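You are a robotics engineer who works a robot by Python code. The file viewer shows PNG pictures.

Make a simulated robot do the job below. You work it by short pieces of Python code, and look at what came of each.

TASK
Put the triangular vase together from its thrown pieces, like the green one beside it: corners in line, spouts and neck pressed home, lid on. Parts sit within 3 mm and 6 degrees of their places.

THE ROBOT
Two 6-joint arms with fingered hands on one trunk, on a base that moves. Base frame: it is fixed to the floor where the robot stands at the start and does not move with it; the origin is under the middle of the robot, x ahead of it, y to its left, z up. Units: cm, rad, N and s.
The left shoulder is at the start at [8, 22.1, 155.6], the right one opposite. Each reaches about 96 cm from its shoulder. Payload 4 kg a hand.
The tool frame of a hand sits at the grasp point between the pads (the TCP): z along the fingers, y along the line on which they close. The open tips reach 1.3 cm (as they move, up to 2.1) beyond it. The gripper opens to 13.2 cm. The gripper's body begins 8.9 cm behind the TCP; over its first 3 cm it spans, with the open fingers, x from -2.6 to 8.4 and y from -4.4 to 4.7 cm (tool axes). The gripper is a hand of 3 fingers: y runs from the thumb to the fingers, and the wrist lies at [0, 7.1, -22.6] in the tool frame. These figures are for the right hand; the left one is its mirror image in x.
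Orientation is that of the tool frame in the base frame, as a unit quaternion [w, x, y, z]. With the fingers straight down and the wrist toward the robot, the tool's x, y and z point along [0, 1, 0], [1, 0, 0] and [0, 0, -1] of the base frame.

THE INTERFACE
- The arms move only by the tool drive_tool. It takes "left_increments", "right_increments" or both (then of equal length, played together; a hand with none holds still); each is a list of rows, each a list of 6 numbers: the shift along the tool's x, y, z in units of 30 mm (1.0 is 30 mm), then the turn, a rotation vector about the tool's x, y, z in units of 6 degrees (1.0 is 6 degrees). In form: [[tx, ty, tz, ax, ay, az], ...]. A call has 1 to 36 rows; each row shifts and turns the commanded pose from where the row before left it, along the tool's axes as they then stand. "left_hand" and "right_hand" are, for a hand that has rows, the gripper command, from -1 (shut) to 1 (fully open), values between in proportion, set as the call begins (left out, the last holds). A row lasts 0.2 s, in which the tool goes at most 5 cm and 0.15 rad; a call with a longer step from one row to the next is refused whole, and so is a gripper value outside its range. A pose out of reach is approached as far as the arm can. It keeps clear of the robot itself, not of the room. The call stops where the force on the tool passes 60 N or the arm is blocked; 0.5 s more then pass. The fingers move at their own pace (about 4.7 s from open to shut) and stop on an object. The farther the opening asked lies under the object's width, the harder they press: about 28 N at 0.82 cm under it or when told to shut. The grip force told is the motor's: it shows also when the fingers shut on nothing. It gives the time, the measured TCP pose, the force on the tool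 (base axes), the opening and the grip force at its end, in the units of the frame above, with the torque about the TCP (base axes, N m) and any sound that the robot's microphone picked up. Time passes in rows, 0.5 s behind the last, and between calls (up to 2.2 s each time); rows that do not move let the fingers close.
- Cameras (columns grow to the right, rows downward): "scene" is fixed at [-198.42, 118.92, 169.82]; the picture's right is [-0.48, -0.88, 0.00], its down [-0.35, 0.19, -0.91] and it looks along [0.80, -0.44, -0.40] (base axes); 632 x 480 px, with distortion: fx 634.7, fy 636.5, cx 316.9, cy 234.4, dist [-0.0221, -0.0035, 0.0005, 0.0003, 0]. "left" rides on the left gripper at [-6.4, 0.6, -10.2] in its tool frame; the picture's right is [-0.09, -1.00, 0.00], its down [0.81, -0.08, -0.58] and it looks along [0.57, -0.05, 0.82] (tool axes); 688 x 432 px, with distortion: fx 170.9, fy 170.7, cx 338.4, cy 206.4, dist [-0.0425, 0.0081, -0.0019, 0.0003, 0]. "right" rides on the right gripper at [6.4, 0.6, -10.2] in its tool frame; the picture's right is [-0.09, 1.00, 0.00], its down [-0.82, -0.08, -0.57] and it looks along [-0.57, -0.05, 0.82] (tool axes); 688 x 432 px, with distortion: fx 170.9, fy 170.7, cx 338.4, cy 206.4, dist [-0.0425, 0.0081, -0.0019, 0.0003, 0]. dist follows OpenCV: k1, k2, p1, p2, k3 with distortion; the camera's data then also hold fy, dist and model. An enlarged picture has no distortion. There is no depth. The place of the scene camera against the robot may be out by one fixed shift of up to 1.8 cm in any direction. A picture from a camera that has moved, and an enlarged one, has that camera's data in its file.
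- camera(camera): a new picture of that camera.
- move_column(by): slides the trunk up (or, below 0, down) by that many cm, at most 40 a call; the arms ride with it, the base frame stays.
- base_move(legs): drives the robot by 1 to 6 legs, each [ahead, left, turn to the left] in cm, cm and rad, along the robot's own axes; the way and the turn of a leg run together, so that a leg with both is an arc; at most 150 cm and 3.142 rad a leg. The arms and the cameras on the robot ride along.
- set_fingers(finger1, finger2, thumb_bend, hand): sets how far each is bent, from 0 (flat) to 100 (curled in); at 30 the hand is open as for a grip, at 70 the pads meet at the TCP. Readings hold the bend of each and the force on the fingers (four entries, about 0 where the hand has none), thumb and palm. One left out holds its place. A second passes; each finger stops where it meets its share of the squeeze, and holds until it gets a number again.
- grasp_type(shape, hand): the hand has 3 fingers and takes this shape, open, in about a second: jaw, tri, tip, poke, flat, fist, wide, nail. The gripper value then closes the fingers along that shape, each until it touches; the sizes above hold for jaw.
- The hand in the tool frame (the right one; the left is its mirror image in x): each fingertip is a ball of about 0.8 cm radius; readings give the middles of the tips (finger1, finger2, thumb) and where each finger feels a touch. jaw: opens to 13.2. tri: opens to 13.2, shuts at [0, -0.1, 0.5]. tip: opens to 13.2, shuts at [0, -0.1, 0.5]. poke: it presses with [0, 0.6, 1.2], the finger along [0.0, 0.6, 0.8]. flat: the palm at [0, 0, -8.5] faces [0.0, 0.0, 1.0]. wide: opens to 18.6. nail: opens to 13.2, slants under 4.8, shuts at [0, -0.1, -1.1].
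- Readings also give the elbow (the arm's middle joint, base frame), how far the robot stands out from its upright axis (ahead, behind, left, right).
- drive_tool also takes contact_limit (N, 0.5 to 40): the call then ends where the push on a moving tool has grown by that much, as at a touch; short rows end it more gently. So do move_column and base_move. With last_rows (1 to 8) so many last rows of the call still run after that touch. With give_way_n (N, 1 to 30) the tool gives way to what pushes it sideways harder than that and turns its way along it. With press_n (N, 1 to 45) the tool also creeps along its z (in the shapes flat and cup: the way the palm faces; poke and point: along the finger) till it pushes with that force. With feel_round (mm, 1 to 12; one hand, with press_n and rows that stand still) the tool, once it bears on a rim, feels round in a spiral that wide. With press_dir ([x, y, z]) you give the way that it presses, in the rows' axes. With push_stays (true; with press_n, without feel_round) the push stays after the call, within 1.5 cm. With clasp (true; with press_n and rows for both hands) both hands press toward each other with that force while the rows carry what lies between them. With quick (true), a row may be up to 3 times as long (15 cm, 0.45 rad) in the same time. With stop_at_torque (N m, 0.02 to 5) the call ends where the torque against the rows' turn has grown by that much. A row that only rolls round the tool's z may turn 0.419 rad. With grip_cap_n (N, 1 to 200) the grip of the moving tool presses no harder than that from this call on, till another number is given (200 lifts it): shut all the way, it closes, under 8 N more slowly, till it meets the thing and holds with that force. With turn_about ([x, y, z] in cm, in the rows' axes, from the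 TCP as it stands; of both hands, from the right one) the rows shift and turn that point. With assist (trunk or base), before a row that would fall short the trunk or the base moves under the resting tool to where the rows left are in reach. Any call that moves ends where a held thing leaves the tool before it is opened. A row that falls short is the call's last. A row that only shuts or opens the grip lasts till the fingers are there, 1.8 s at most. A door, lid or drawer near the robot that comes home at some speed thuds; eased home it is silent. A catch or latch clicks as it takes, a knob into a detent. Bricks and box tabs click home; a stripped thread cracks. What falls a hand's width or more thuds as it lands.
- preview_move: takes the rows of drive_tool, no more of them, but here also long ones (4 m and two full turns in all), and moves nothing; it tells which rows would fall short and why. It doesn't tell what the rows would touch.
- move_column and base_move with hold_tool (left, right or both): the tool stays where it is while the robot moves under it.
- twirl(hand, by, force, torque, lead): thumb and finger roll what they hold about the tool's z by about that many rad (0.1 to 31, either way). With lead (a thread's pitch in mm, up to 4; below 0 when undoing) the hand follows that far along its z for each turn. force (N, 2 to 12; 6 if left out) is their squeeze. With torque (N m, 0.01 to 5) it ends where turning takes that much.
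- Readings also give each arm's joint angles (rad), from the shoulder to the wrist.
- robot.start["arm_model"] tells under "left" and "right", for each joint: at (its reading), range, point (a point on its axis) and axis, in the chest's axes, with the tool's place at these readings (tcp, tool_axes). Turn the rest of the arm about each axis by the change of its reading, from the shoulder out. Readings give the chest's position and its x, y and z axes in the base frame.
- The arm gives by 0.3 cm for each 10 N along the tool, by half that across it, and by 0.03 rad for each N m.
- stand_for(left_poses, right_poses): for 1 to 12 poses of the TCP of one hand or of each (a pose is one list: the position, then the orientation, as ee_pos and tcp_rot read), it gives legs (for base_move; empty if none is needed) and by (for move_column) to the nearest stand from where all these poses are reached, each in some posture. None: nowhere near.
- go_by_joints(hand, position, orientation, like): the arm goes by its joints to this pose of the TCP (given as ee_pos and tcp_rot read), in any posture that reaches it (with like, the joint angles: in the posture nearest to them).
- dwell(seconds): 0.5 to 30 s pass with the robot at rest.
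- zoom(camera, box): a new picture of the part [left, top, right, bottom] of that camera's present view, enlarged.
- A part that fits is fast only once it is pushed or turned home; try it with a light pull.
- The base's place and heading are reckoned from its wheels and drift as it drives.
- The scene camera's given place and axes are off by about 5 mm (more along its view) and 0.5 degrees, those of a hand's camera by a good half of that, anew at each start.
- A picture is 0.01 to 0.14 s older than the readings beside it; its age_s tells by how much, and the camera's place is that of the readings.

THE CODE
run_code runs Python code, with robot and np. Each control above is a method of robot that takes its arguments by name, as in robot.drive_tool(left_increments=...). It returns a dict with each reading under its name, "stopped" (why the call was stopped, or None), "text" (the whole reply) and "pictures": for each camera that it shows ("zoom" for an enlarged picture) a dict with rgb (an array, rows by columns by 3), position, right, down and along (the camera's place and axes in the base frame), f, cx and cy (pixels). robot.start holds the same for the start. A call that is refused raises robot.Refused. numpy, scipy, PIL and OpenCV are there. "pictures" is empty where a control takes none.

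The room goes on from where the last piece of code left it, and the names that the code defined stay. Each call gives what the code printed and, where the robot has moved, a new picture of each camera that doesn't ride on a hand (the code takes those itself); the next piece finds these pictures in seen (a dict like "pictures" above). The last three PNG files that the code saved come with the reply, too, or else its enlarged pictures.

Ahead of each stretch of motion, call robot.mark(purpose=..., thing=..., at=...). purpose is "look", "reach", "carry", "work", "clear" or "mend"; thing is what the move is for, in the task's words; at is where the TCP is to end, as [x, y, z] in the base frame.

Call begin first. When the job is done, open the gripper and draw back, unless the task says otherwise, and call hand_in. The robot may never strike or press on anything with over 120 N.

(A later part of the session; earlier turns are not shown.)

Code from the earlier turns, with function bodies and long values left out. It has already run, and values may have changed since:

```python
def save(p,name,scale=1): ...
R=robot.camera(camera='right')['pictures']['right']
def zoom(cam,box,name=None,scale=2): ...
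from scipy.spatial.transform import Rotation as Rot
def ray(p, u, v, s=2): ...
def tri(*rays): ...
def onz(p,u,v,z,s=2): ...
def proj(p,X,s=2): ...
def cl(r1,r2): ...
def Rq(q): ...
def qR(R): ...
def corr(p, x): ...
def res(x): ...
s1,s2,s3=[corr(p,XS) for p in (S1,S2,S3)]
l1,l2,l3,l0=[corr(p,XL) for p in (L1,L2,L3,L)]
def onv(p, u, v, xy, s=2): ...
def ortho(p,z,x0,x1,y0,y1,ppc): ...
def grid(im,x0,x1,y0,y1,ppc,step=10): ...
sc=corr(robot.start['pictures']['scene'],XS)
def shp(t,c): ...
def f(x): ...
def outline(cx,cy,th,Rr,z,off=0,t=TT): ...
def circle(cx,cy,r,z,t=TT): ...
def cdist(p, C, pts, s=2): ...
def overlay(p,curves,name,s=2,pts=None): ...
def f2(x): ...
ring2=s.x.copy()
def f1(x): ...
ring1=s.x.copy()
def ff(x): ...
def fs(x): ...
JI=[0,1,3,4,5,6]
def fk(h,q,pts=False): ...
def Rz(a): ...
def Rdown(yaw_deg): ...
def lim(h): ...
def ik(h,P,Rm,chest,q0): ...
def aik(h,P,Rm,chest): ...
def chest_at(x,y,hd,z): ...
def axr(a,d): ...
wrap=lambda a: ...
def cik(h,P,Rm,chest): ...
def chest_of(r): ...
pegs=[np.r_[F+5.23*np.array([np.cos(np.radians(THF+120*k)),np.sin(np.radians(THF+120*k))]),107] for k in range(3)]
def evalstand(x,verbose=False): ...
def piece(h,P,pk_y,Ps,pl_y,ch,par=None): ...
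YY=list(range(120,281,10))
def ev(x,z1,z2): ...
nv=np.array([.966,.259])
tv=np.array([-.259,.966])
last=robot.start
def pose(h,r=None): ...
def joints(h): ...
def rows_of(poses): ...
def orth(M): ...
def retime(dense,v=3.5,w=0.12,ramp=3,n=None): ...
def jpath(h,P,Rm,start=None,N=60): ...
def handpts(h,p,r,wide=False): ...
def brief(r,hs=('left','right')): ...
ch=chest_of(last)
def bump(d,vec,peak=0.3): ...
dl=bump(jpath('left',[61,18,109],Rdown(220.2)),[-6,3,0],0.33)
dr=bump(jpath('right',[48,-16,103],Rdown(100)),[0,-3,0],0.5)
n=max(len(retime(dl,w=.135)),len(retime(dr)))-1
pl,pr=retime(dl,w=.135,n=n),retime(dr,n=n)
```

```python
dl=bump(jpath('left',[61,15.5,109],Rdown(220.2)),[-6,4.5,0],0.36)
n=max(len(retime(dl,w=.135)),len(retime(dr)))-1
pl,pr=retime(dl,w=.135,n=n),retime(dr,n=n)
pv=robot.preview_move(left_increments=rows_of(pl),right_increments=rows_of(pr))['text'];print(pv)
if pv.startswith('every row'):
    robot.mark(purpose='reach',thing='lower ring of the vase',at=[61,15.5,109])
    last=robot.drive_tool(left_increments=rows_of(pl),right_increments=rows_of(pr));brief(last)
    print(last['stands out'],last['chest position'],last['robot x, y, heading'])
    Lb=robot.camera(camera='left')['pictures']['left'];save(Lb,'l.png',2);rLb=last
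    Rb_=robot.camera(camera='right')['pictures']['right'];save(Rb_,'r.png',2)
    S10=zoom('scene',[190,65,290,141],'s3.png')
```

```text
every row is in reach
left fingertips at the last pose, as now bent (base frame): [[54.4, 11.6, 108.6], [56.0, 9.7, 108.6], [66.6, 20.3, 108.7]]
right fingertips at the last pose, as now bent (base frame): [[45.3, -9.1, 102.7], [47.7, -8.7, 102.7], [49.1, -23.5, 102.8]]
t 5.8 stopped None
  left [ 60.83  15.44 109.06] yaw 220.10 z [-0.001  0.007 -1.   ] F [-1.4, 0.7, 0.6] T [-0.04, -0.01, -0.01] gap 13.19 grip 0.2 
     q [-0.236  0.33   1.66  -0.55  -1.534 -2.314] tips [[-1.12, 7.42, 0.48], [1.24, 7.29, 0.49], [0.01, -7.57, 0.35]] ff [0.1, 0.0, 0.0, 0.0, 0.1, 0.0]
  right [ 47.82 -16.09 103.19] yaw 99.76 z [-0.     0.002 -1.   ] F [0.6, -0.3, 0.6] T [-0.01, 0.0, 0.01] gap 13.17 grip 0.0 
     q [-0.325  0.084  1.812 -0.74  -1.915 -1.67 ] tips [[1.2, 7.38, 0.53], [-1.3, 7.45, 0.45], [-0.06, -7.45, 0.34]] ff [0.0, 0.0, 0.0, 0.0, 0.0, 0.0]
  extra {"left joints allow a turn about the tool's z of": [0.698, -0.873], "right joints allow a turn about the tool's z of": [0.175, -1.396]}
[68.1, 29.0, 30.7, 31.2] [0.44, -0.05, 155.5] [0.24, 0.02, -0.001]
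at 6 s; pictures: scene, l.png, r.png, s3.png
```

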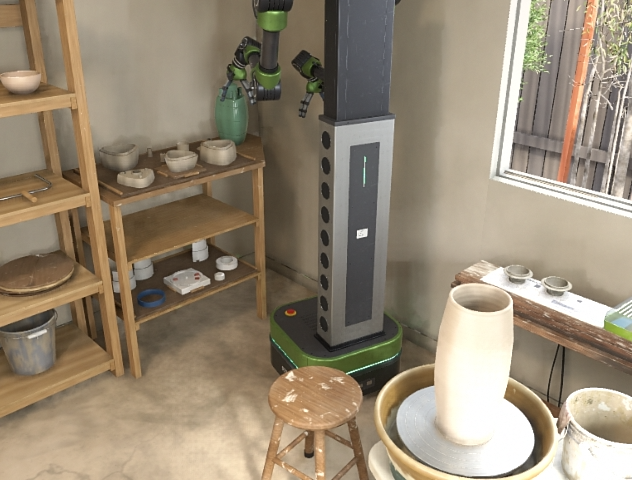

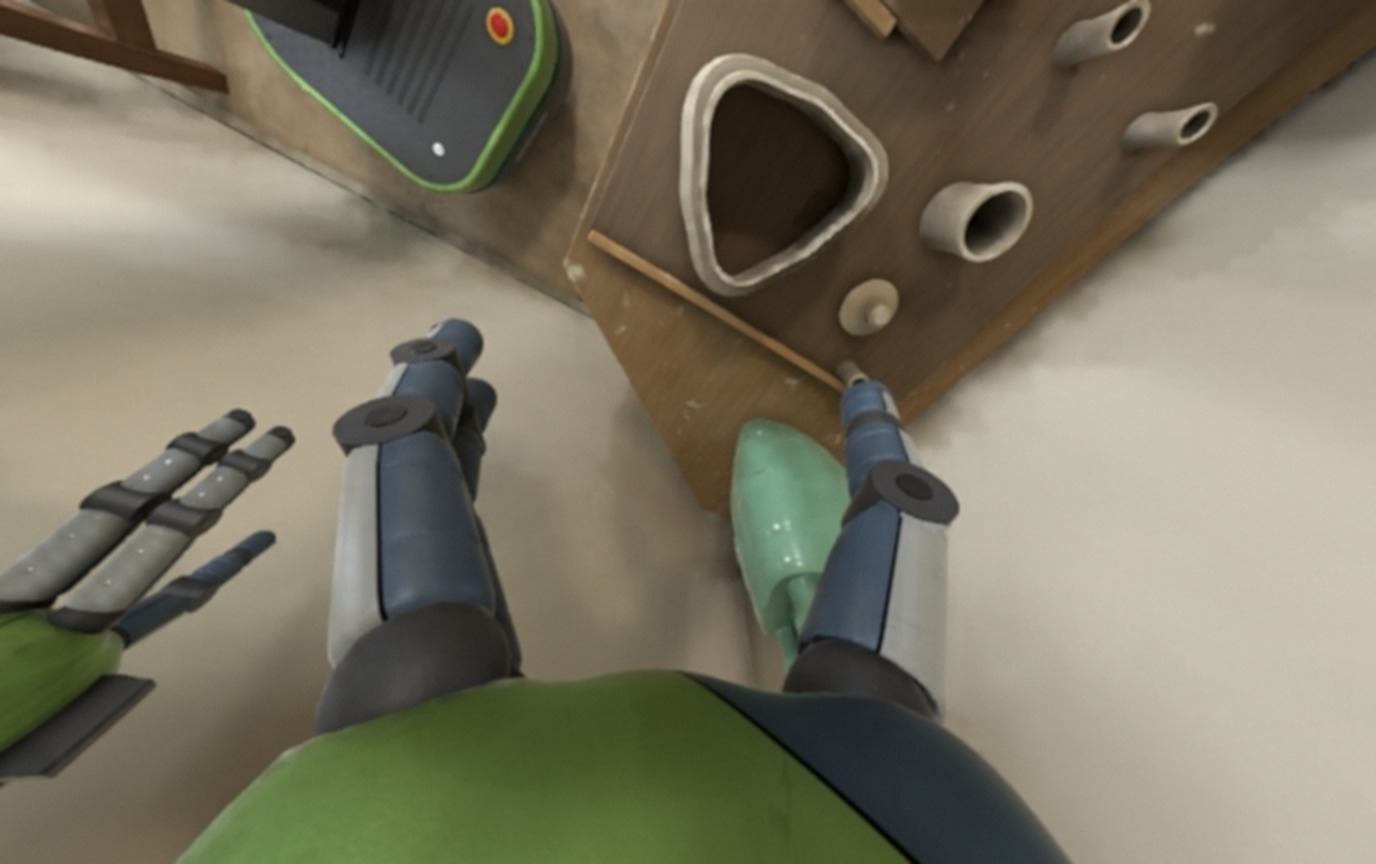

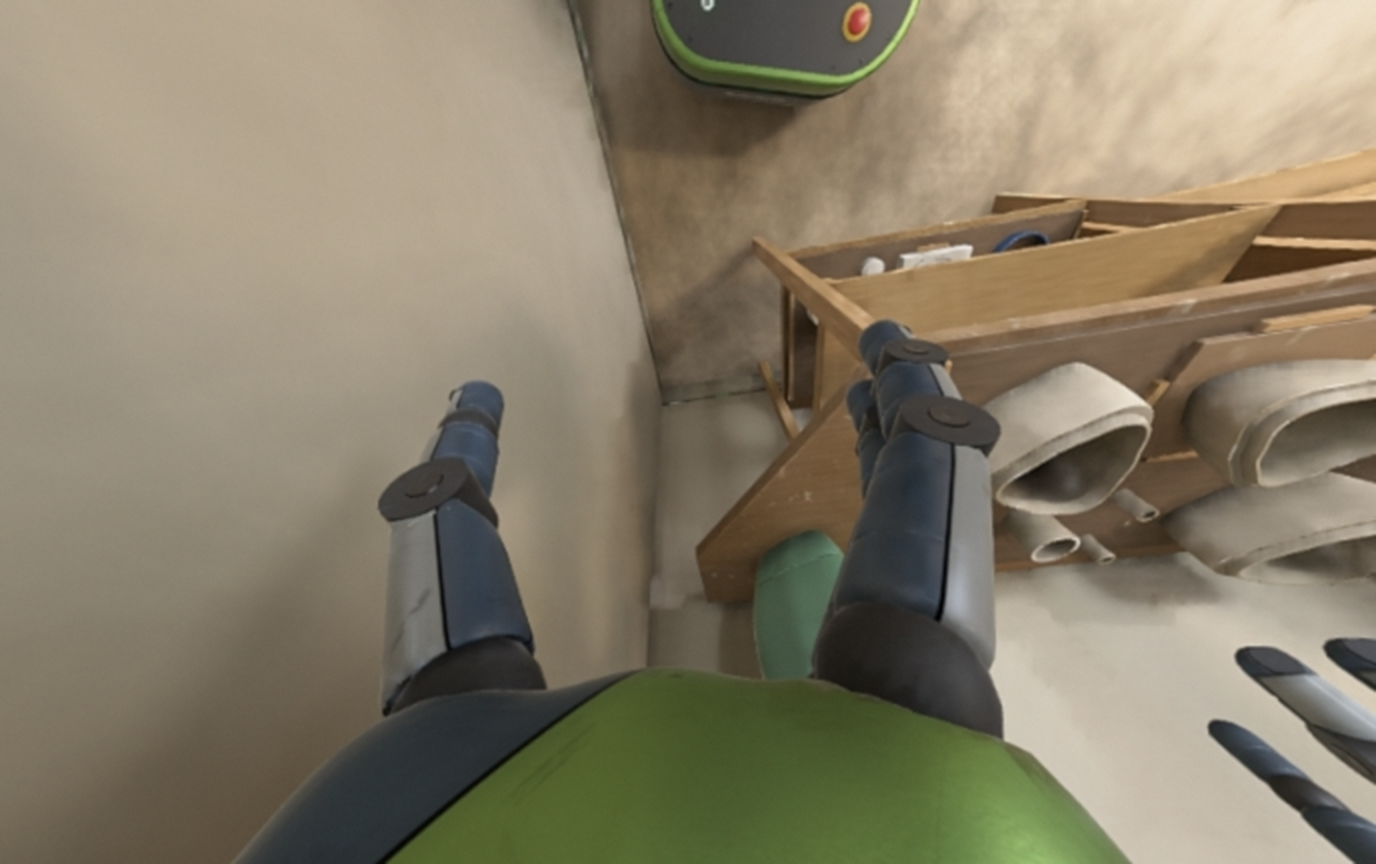

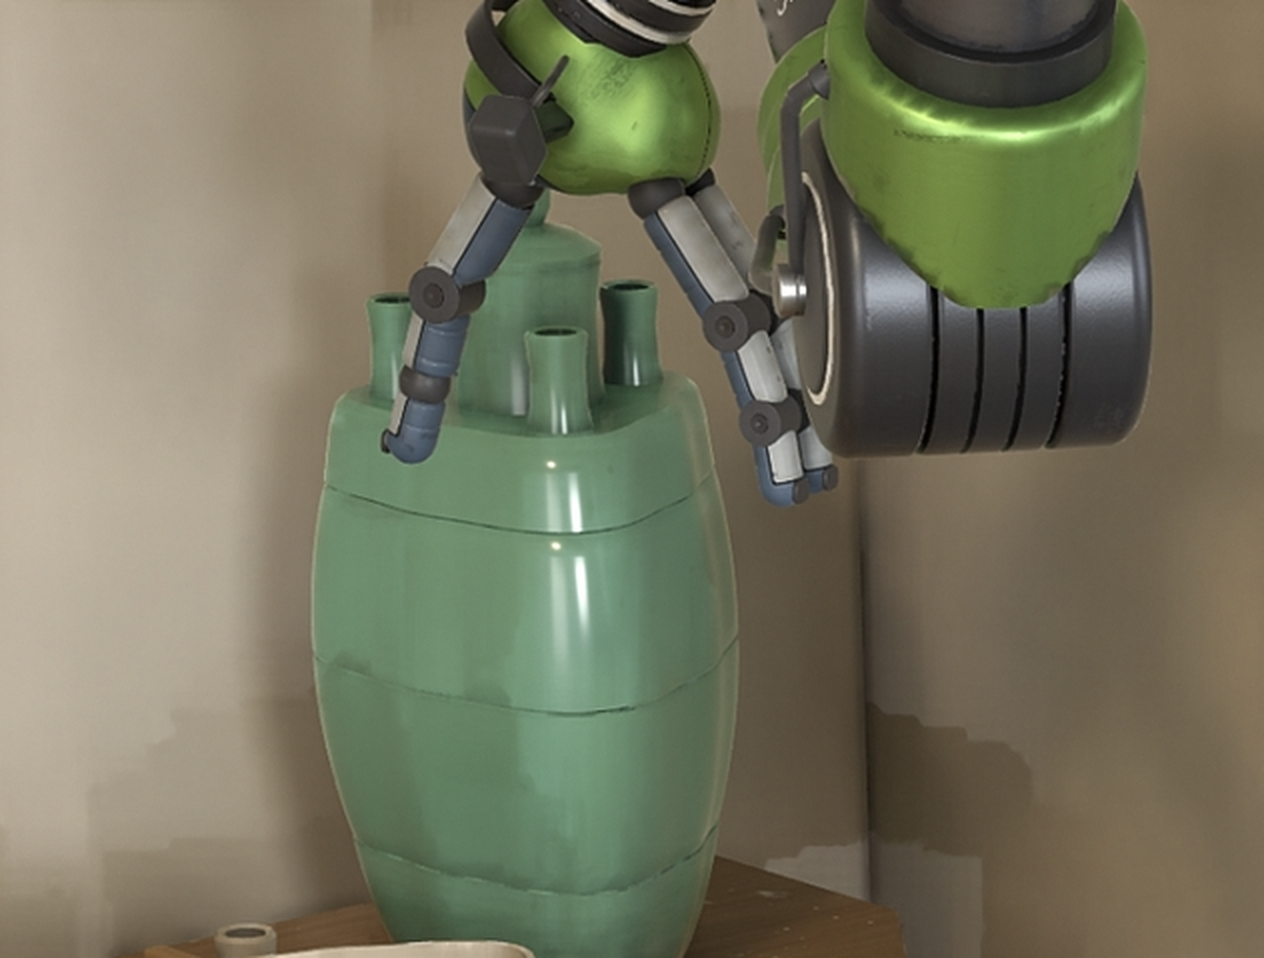

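```python
def zoom_at(cam,pic,X,rad,name=None,minw=None):
    # enlarge round world point(s) X
    X=np.atleast_2d(X);C=np.vstack([X+d*rad for d in np.r_[np.eye(3),-np.eye(3)]])
    uv=proj(pic,C,1);H,W=pic['rgb'].shape[:2]
    lo=uv.min(0);hi=uv.max(0);c=(lo+hi)/2;w=max(hi[0]-lo[0],(hi[1]-lo[1])*W/H,minw or W/6);w=min(w,W);hh=w*H/W
    x0=np.clip(c[0]-w/2,0,W-w);y0=np.clip(c[1]-hh/2,0,H-hh)
    return zoom(cam,[x0,y0,x0+w,y0+hh],name)
SP={'A':np.array([84.61,21.40,86.85]),'B':np.array([81.66,50.80,86.85]),'C':np.array([71.62,47.68,86.85]),'neck':np.array([76.81,36.6,88.62])}
V0={'Lb_ring2':zoom_at('left',Lb,outline(*ring2[:3],7,90),0.5),'Lb_neck':zoom_at('left',Lb,SP['neck'],4),'Lb_BC':zoom_at('left',Lb,[SP['B'],SP['C']],2),'Lb_lid':zoom_at('left',Lb,[79,26.7,85],4,'l1.png'),
    'Rb_ring2':zoom_at('right',Rb_,[[62,24.7,90],SP['B'],SP['C']],5)}
V0['S_top']=zoom('scene',[212,76,252,106],'s3.png')
th=np.radians(17);M=np.array([[np.sin(th),-(1-np.cos(th))],[1-np.cos(th),np.sin(th)]])/th
v=np.linalg.solve(M,[13-.24,37.5]);print(v)
robot.mark(purpose='reach',thing='lower ring of the vase',at=[66.8,70.1,103.5])
last=robot.base_move(legs=[[float(v[0]),float(v[1]),float(th)]]);brief(last);print(last['robot x, y, heading'],last['chest position'])
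```

```text
[18.229 35.332]
t 8.8 stopped None
  left [ 65.92  71.64 108.98] yaw 238.31 z [-0.004  0.001 -1.   ] F [-0.4, 0.0, -0.5] T [-0.01, 0.02, -0.02] gap 13.19 grip 0.1 
     q [-0.236  0.33   1.66  -0.55  -1.536 -2.314] tips [[-1.12, 7.42, 0.48], [1.24, 7.29, 0.49], [0.01, -7.57, 0.35]] ff [0.0, 0.0, 0.0, 0.0, 0.0, 0.1]
  right [ 63.26  37.54 103.25] yaw 117.77 z [-0.004 -0.001 -1.   ] F [0.8, -0.8, 0.3] T [0.02, -0.03, -0.04] gap 13.17 grip 0.0 
     q [-0.325  0.082  1.813 -0.74  -1.915 -1.67 ] tips [[1.2, 7.38, 0.53], [-1.3, 7.45, 0.45], [-0.06, -7.45, 0.34]] ff [0.0, 0.1, 0.0, 0.1, 0.1, 0.0]
[12.69, 37.97, 0.313] [13.03, 38.26, 155.47]
at 9 s; pictures: scene, l1.png, s3.png
```

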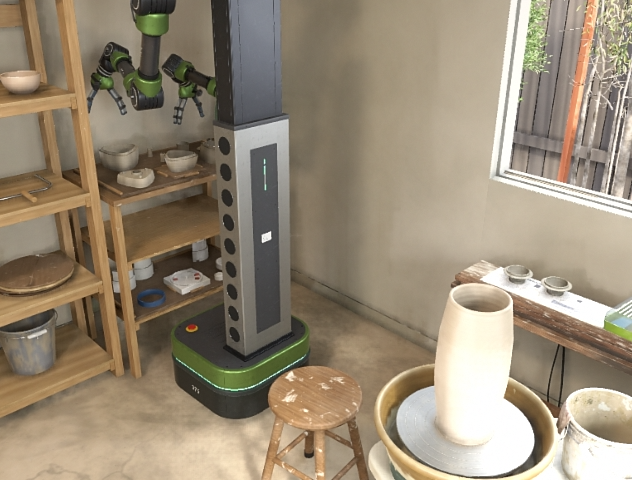

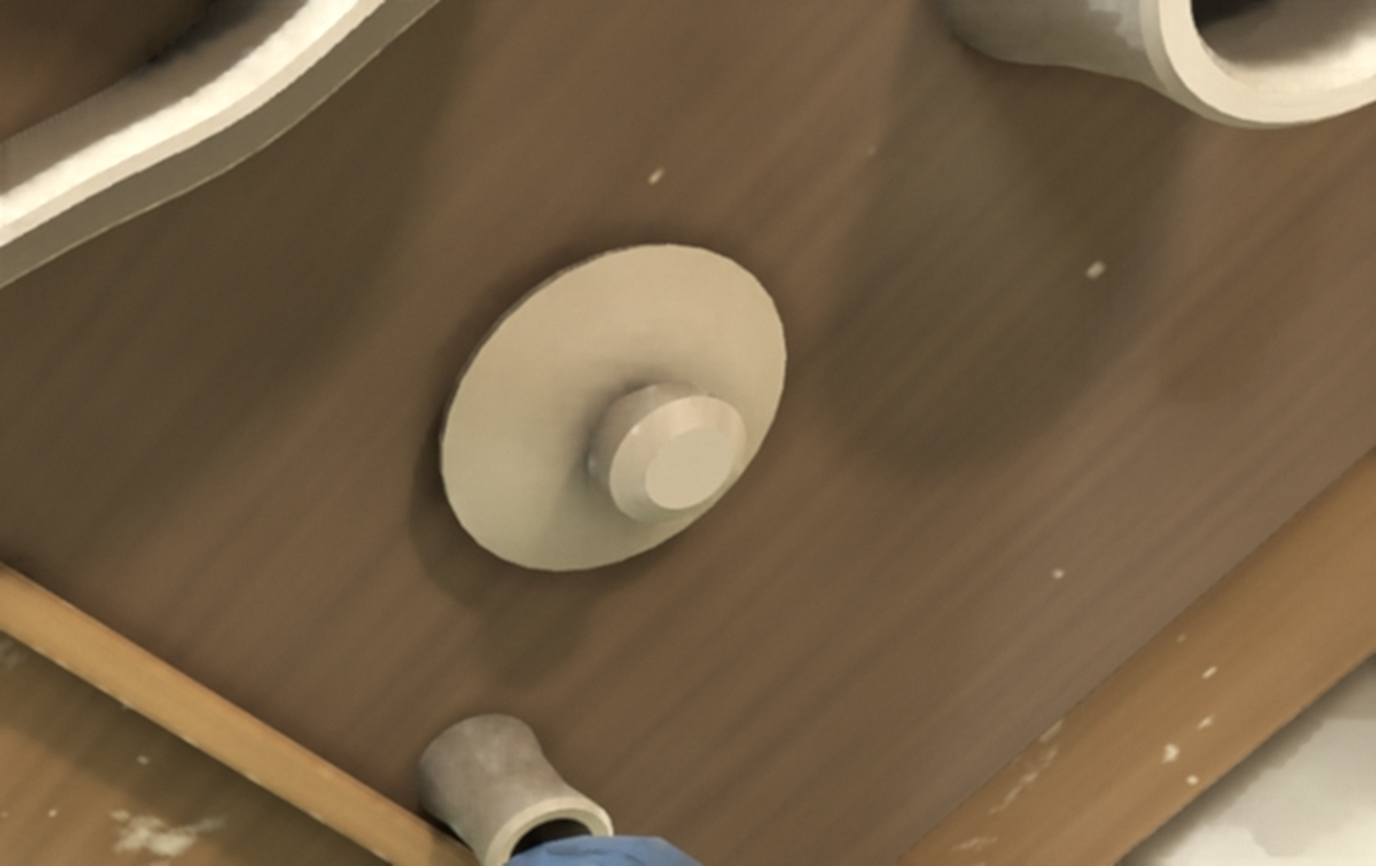

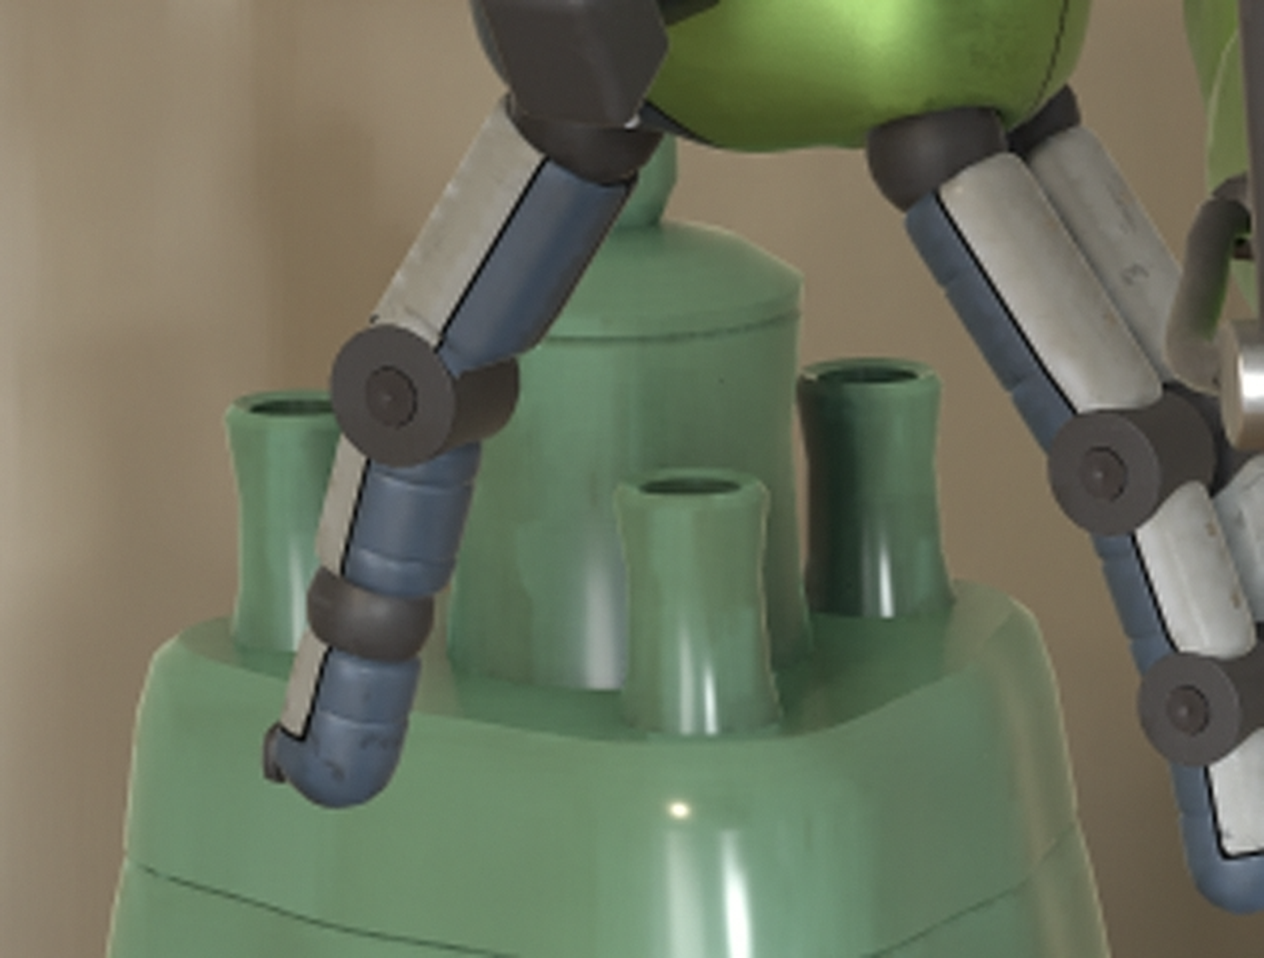

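```python
Lc0=robot.camera(camera='left')['pictures']['left'];Rc0=robot.camera(camera='right')['pictures']['right']
V1={'L0_ring1':zoom_at('left',Lc0,outline(*ring1[:3],7.7,90.6),0.5),'L0_BC':zoom_at('left',Lc0,[SP['B'],SP['C'],SP['neck']],3)}
last=robot.move_column(by=-5.5);brief(last)
last=robot.grasp_type(shape='wide',hand='left');brief(last,['left']);print(last['left_bend'])
Lc=robot.camera(camera='left')['pictures']['left'];save(Lc,'l.png',2);rLc=last
Rc=robot.camera(camera='right')['pictures']['right'];save(Rc,'r.png',2)
S11=zoom('scene',[80,75,150,128],'s3.png')
```

```text
t 10.0 stopped None
  left [ 65.92  71.54 103.69] yaw 238.31 z [-0.003  0.003 -1.   ] F [-0.7, 0.3, -0.4] T [-0.05, -0.01, -0.02] gap 13.19 grip 0.1 
     q [-0.236  0.33   1.662 -0.55  -1.536 -2.316] tips [[-1.12, 7.42, 0.48], [1.24, 7.29, 0.49], [0.01, -7.57, 0.35]] ff [0.0, 0.0, 0.0, 0.0, 0.0, 0.1]
  right [63.2  37.52 97.64] yaw 117.77 z [-0.002  0.001 -1.   ] F [1.1, -0.4, -0.2] T [0.02, 0.01, -0.02] gap 13.17 grip 0.2 
     q [-0.325  0.082  1.815 -0.74  -1.916 -1.67 ] tips [[1.2, 7.38, 0.53], [-1.3, 7.45, 0.45], [-0.06, -7.45, 0.34]] ff [0.0, 0.1, 0.1, 0.1, 0.0, 0.0]
t 10.9 stopped None
  left [ 65.91  71.53 103.64] yaw 238.31 z [-0.003  0.003 -1.   ] F [0.0, 0.6, 0.0] T [0.0, 0.03, 0.0] gap 18.42 grip 0.1 
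     q [-0.236  0.33   1.66  -0.55  -1.534 -2.316] tips [[-1.2, 10.12, -1.21], [1.21, 10.25, -1.21], [0.0, -10.14, -1.34]] ff [0.1, 0.0, 0.1, 0.0, 0.0, 0.1]
[3.0, 3.0, 23.0]
at 11 s; pictures: scene, l.png, r.png, s3.png
```

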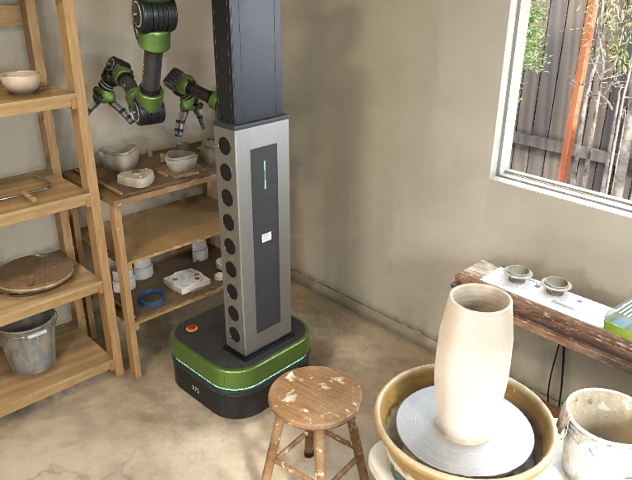

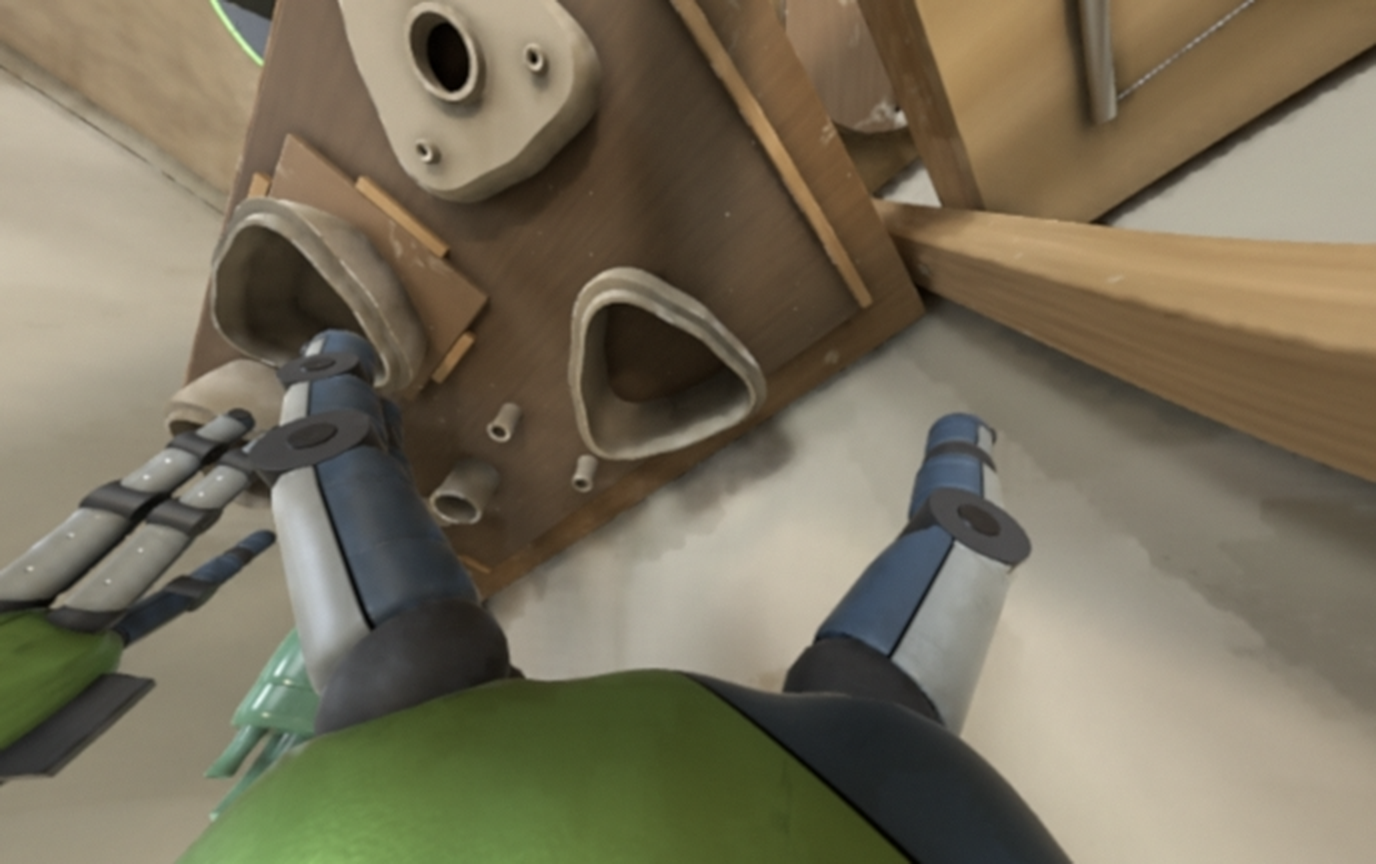

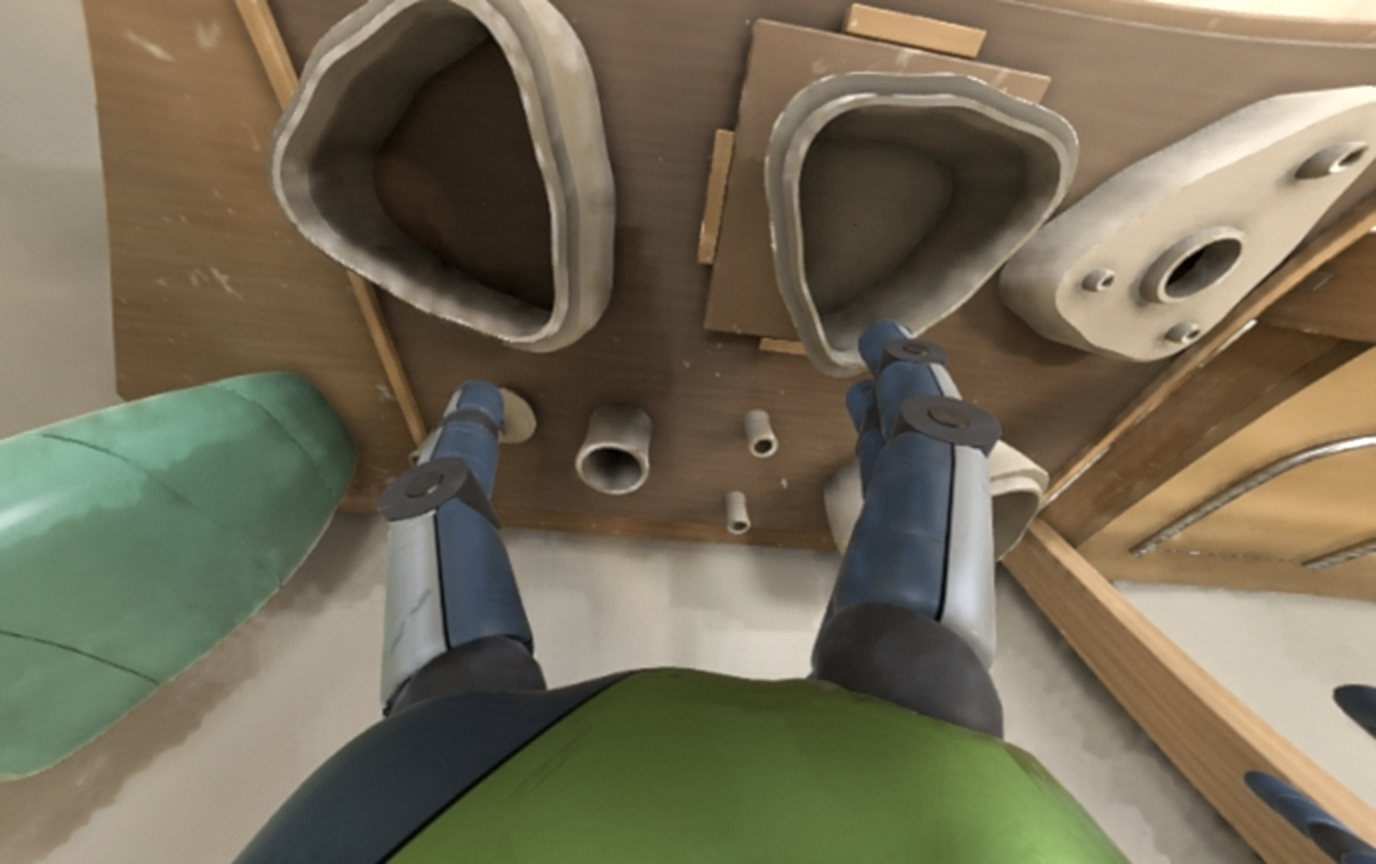

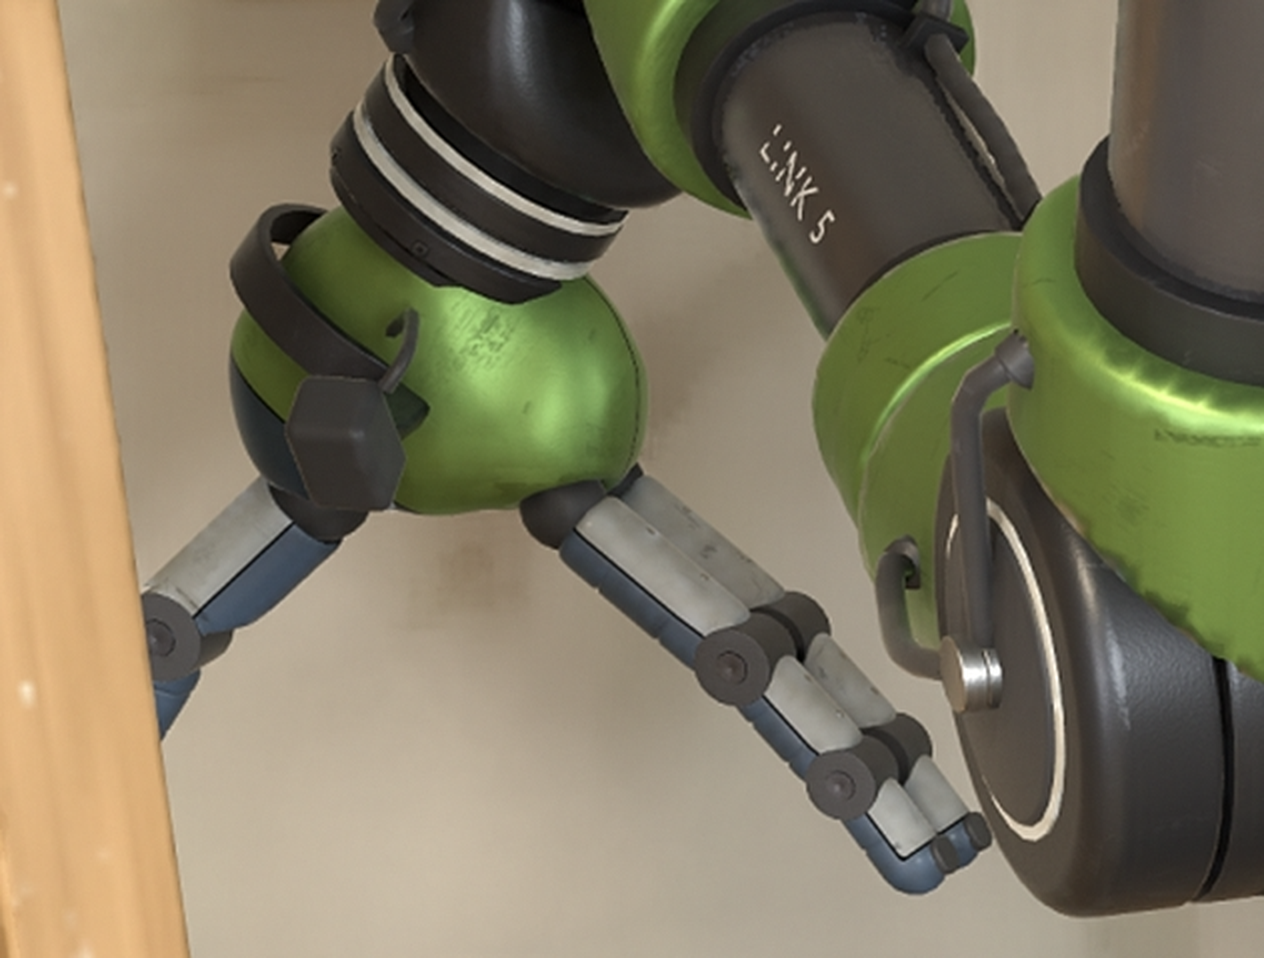

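```python
V1['L_ring1']=zoom('left',[225,125,395,270],'a.png')
V1['L_shd']=zoom('left',[100,0,320,200],'b.png')
V1['R_foot']=zoom('right',[345,0,688,200],'c.png')
```

```text
at 11 s; pictures: a.png, b.png, c.png
```

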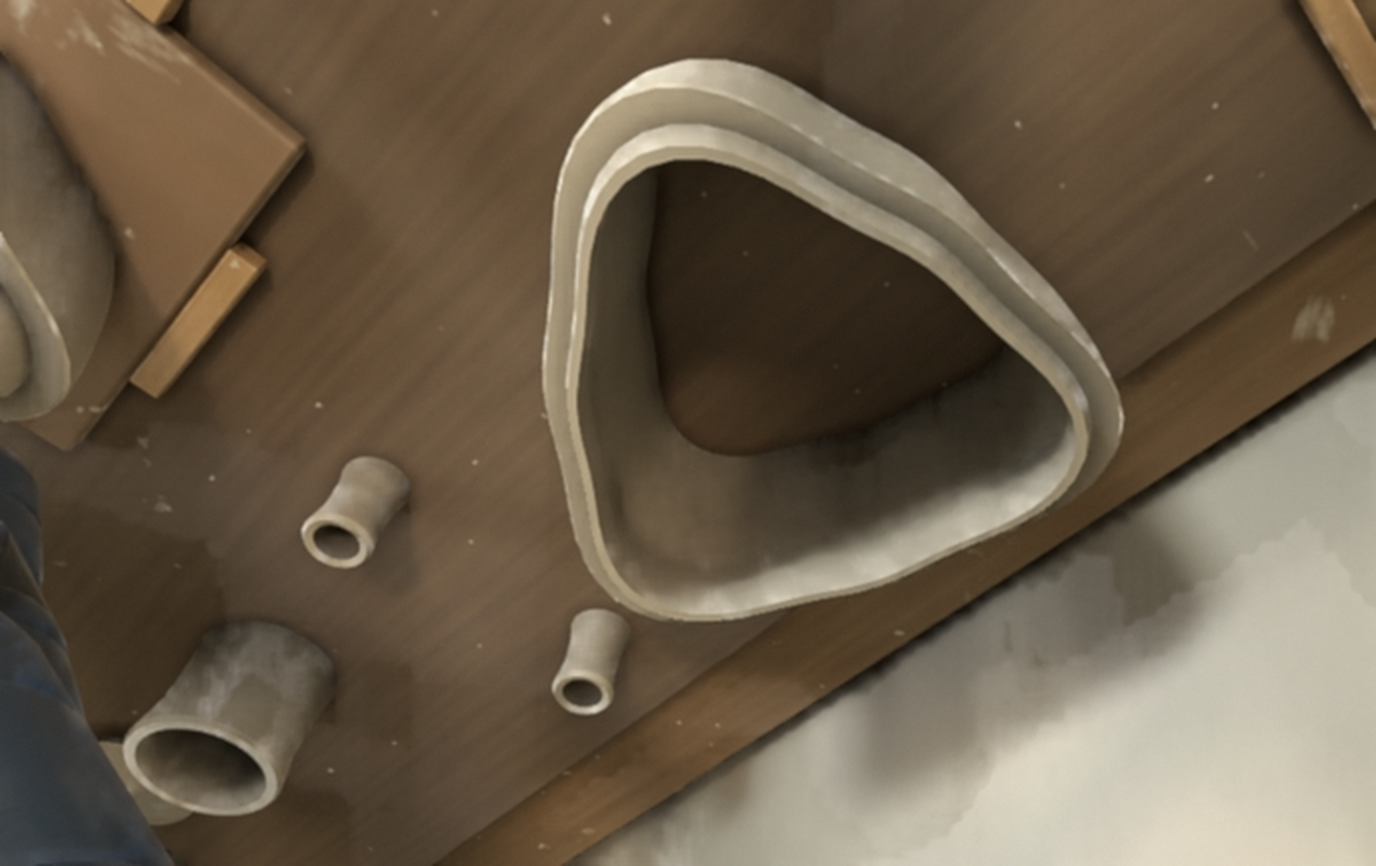

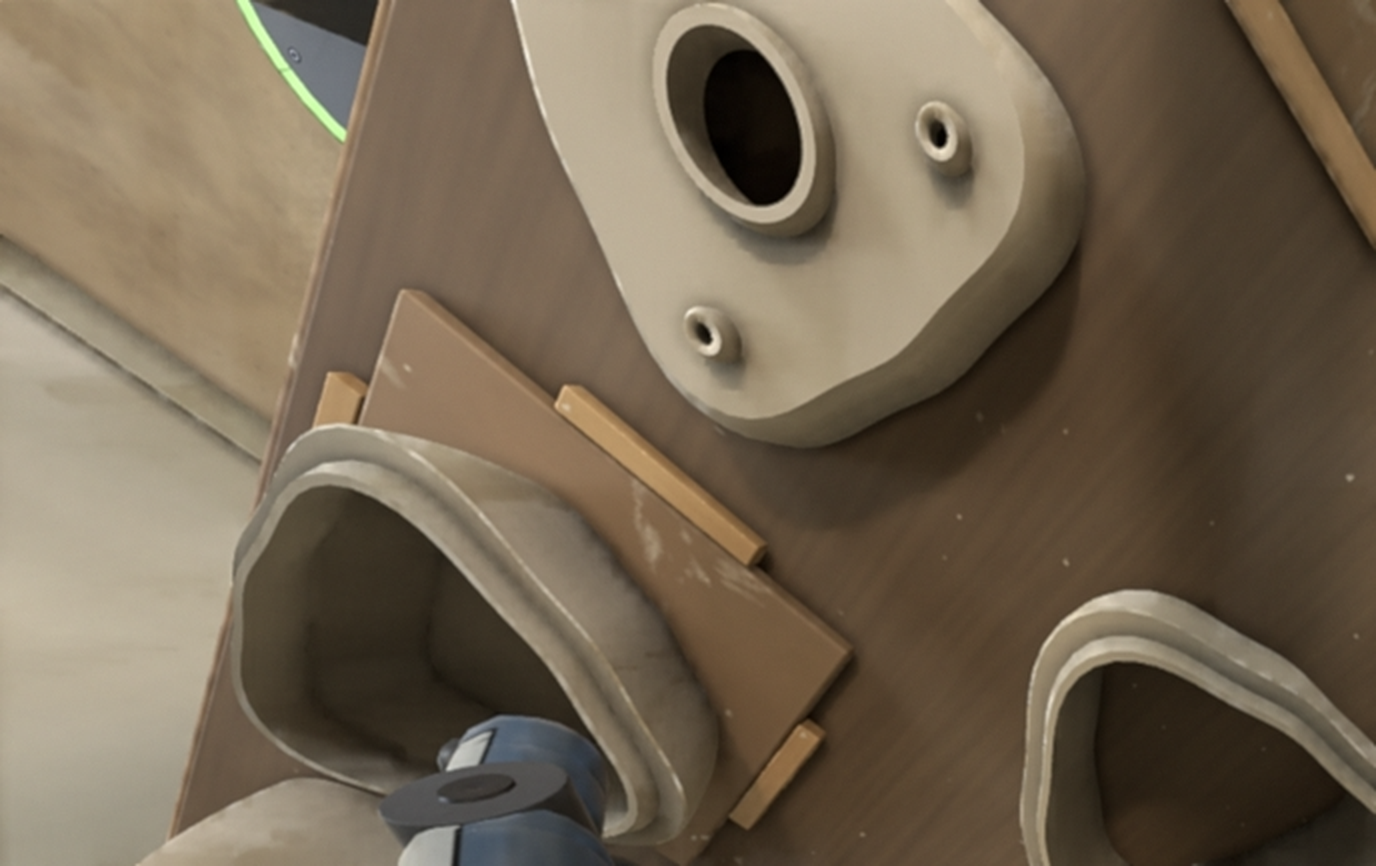

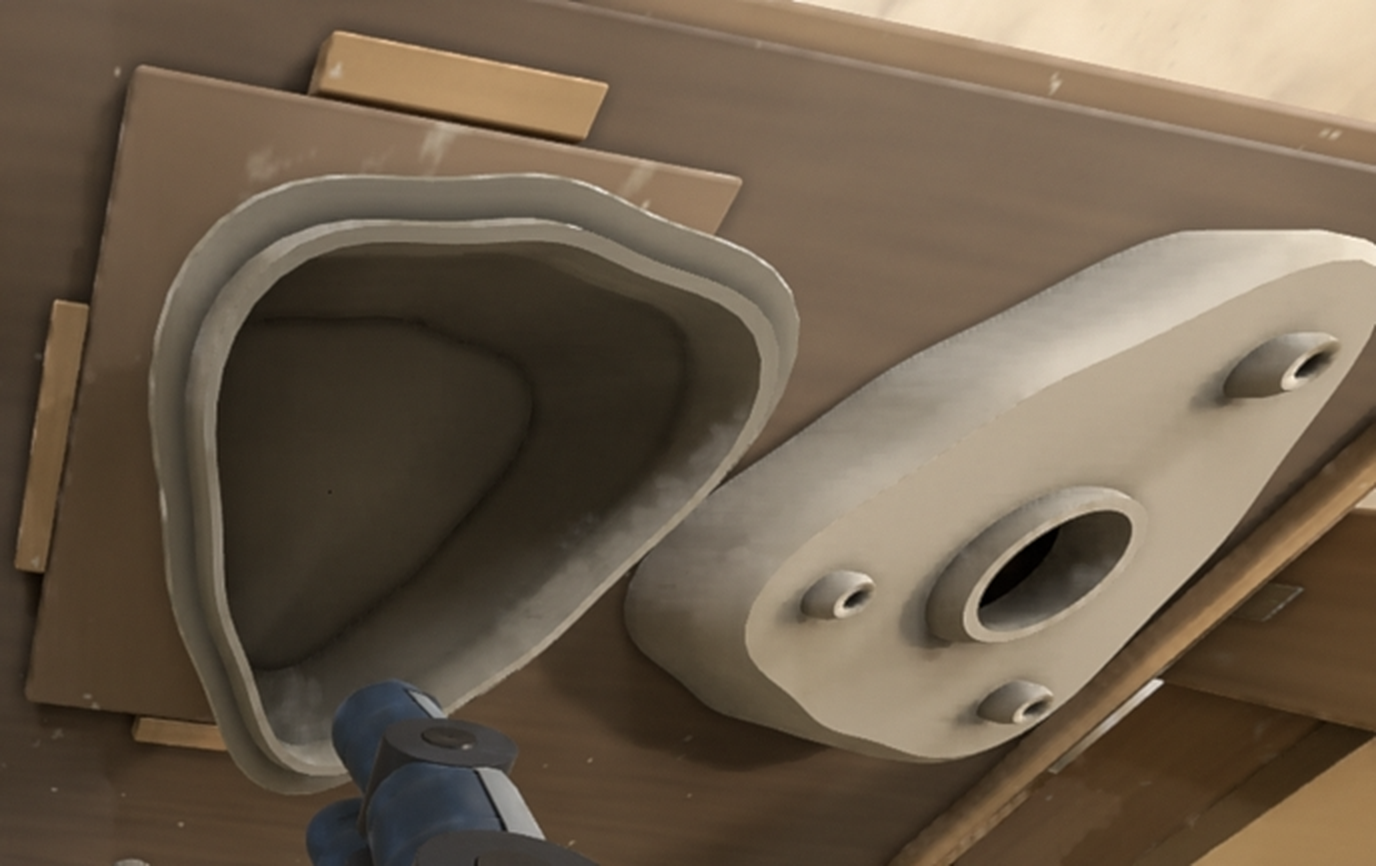

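```python
V1['R_BC']=zoom('right',[215,150,470,280],'a.png')
V1['R_ring2']=zoom('right',[120,0,330,185],'b.png')
V1['S_r']=zoom('scene',[120,105,200,145],'c.png')
```

```text
at 11 s; pictures: a.png, b.png, c.png
```

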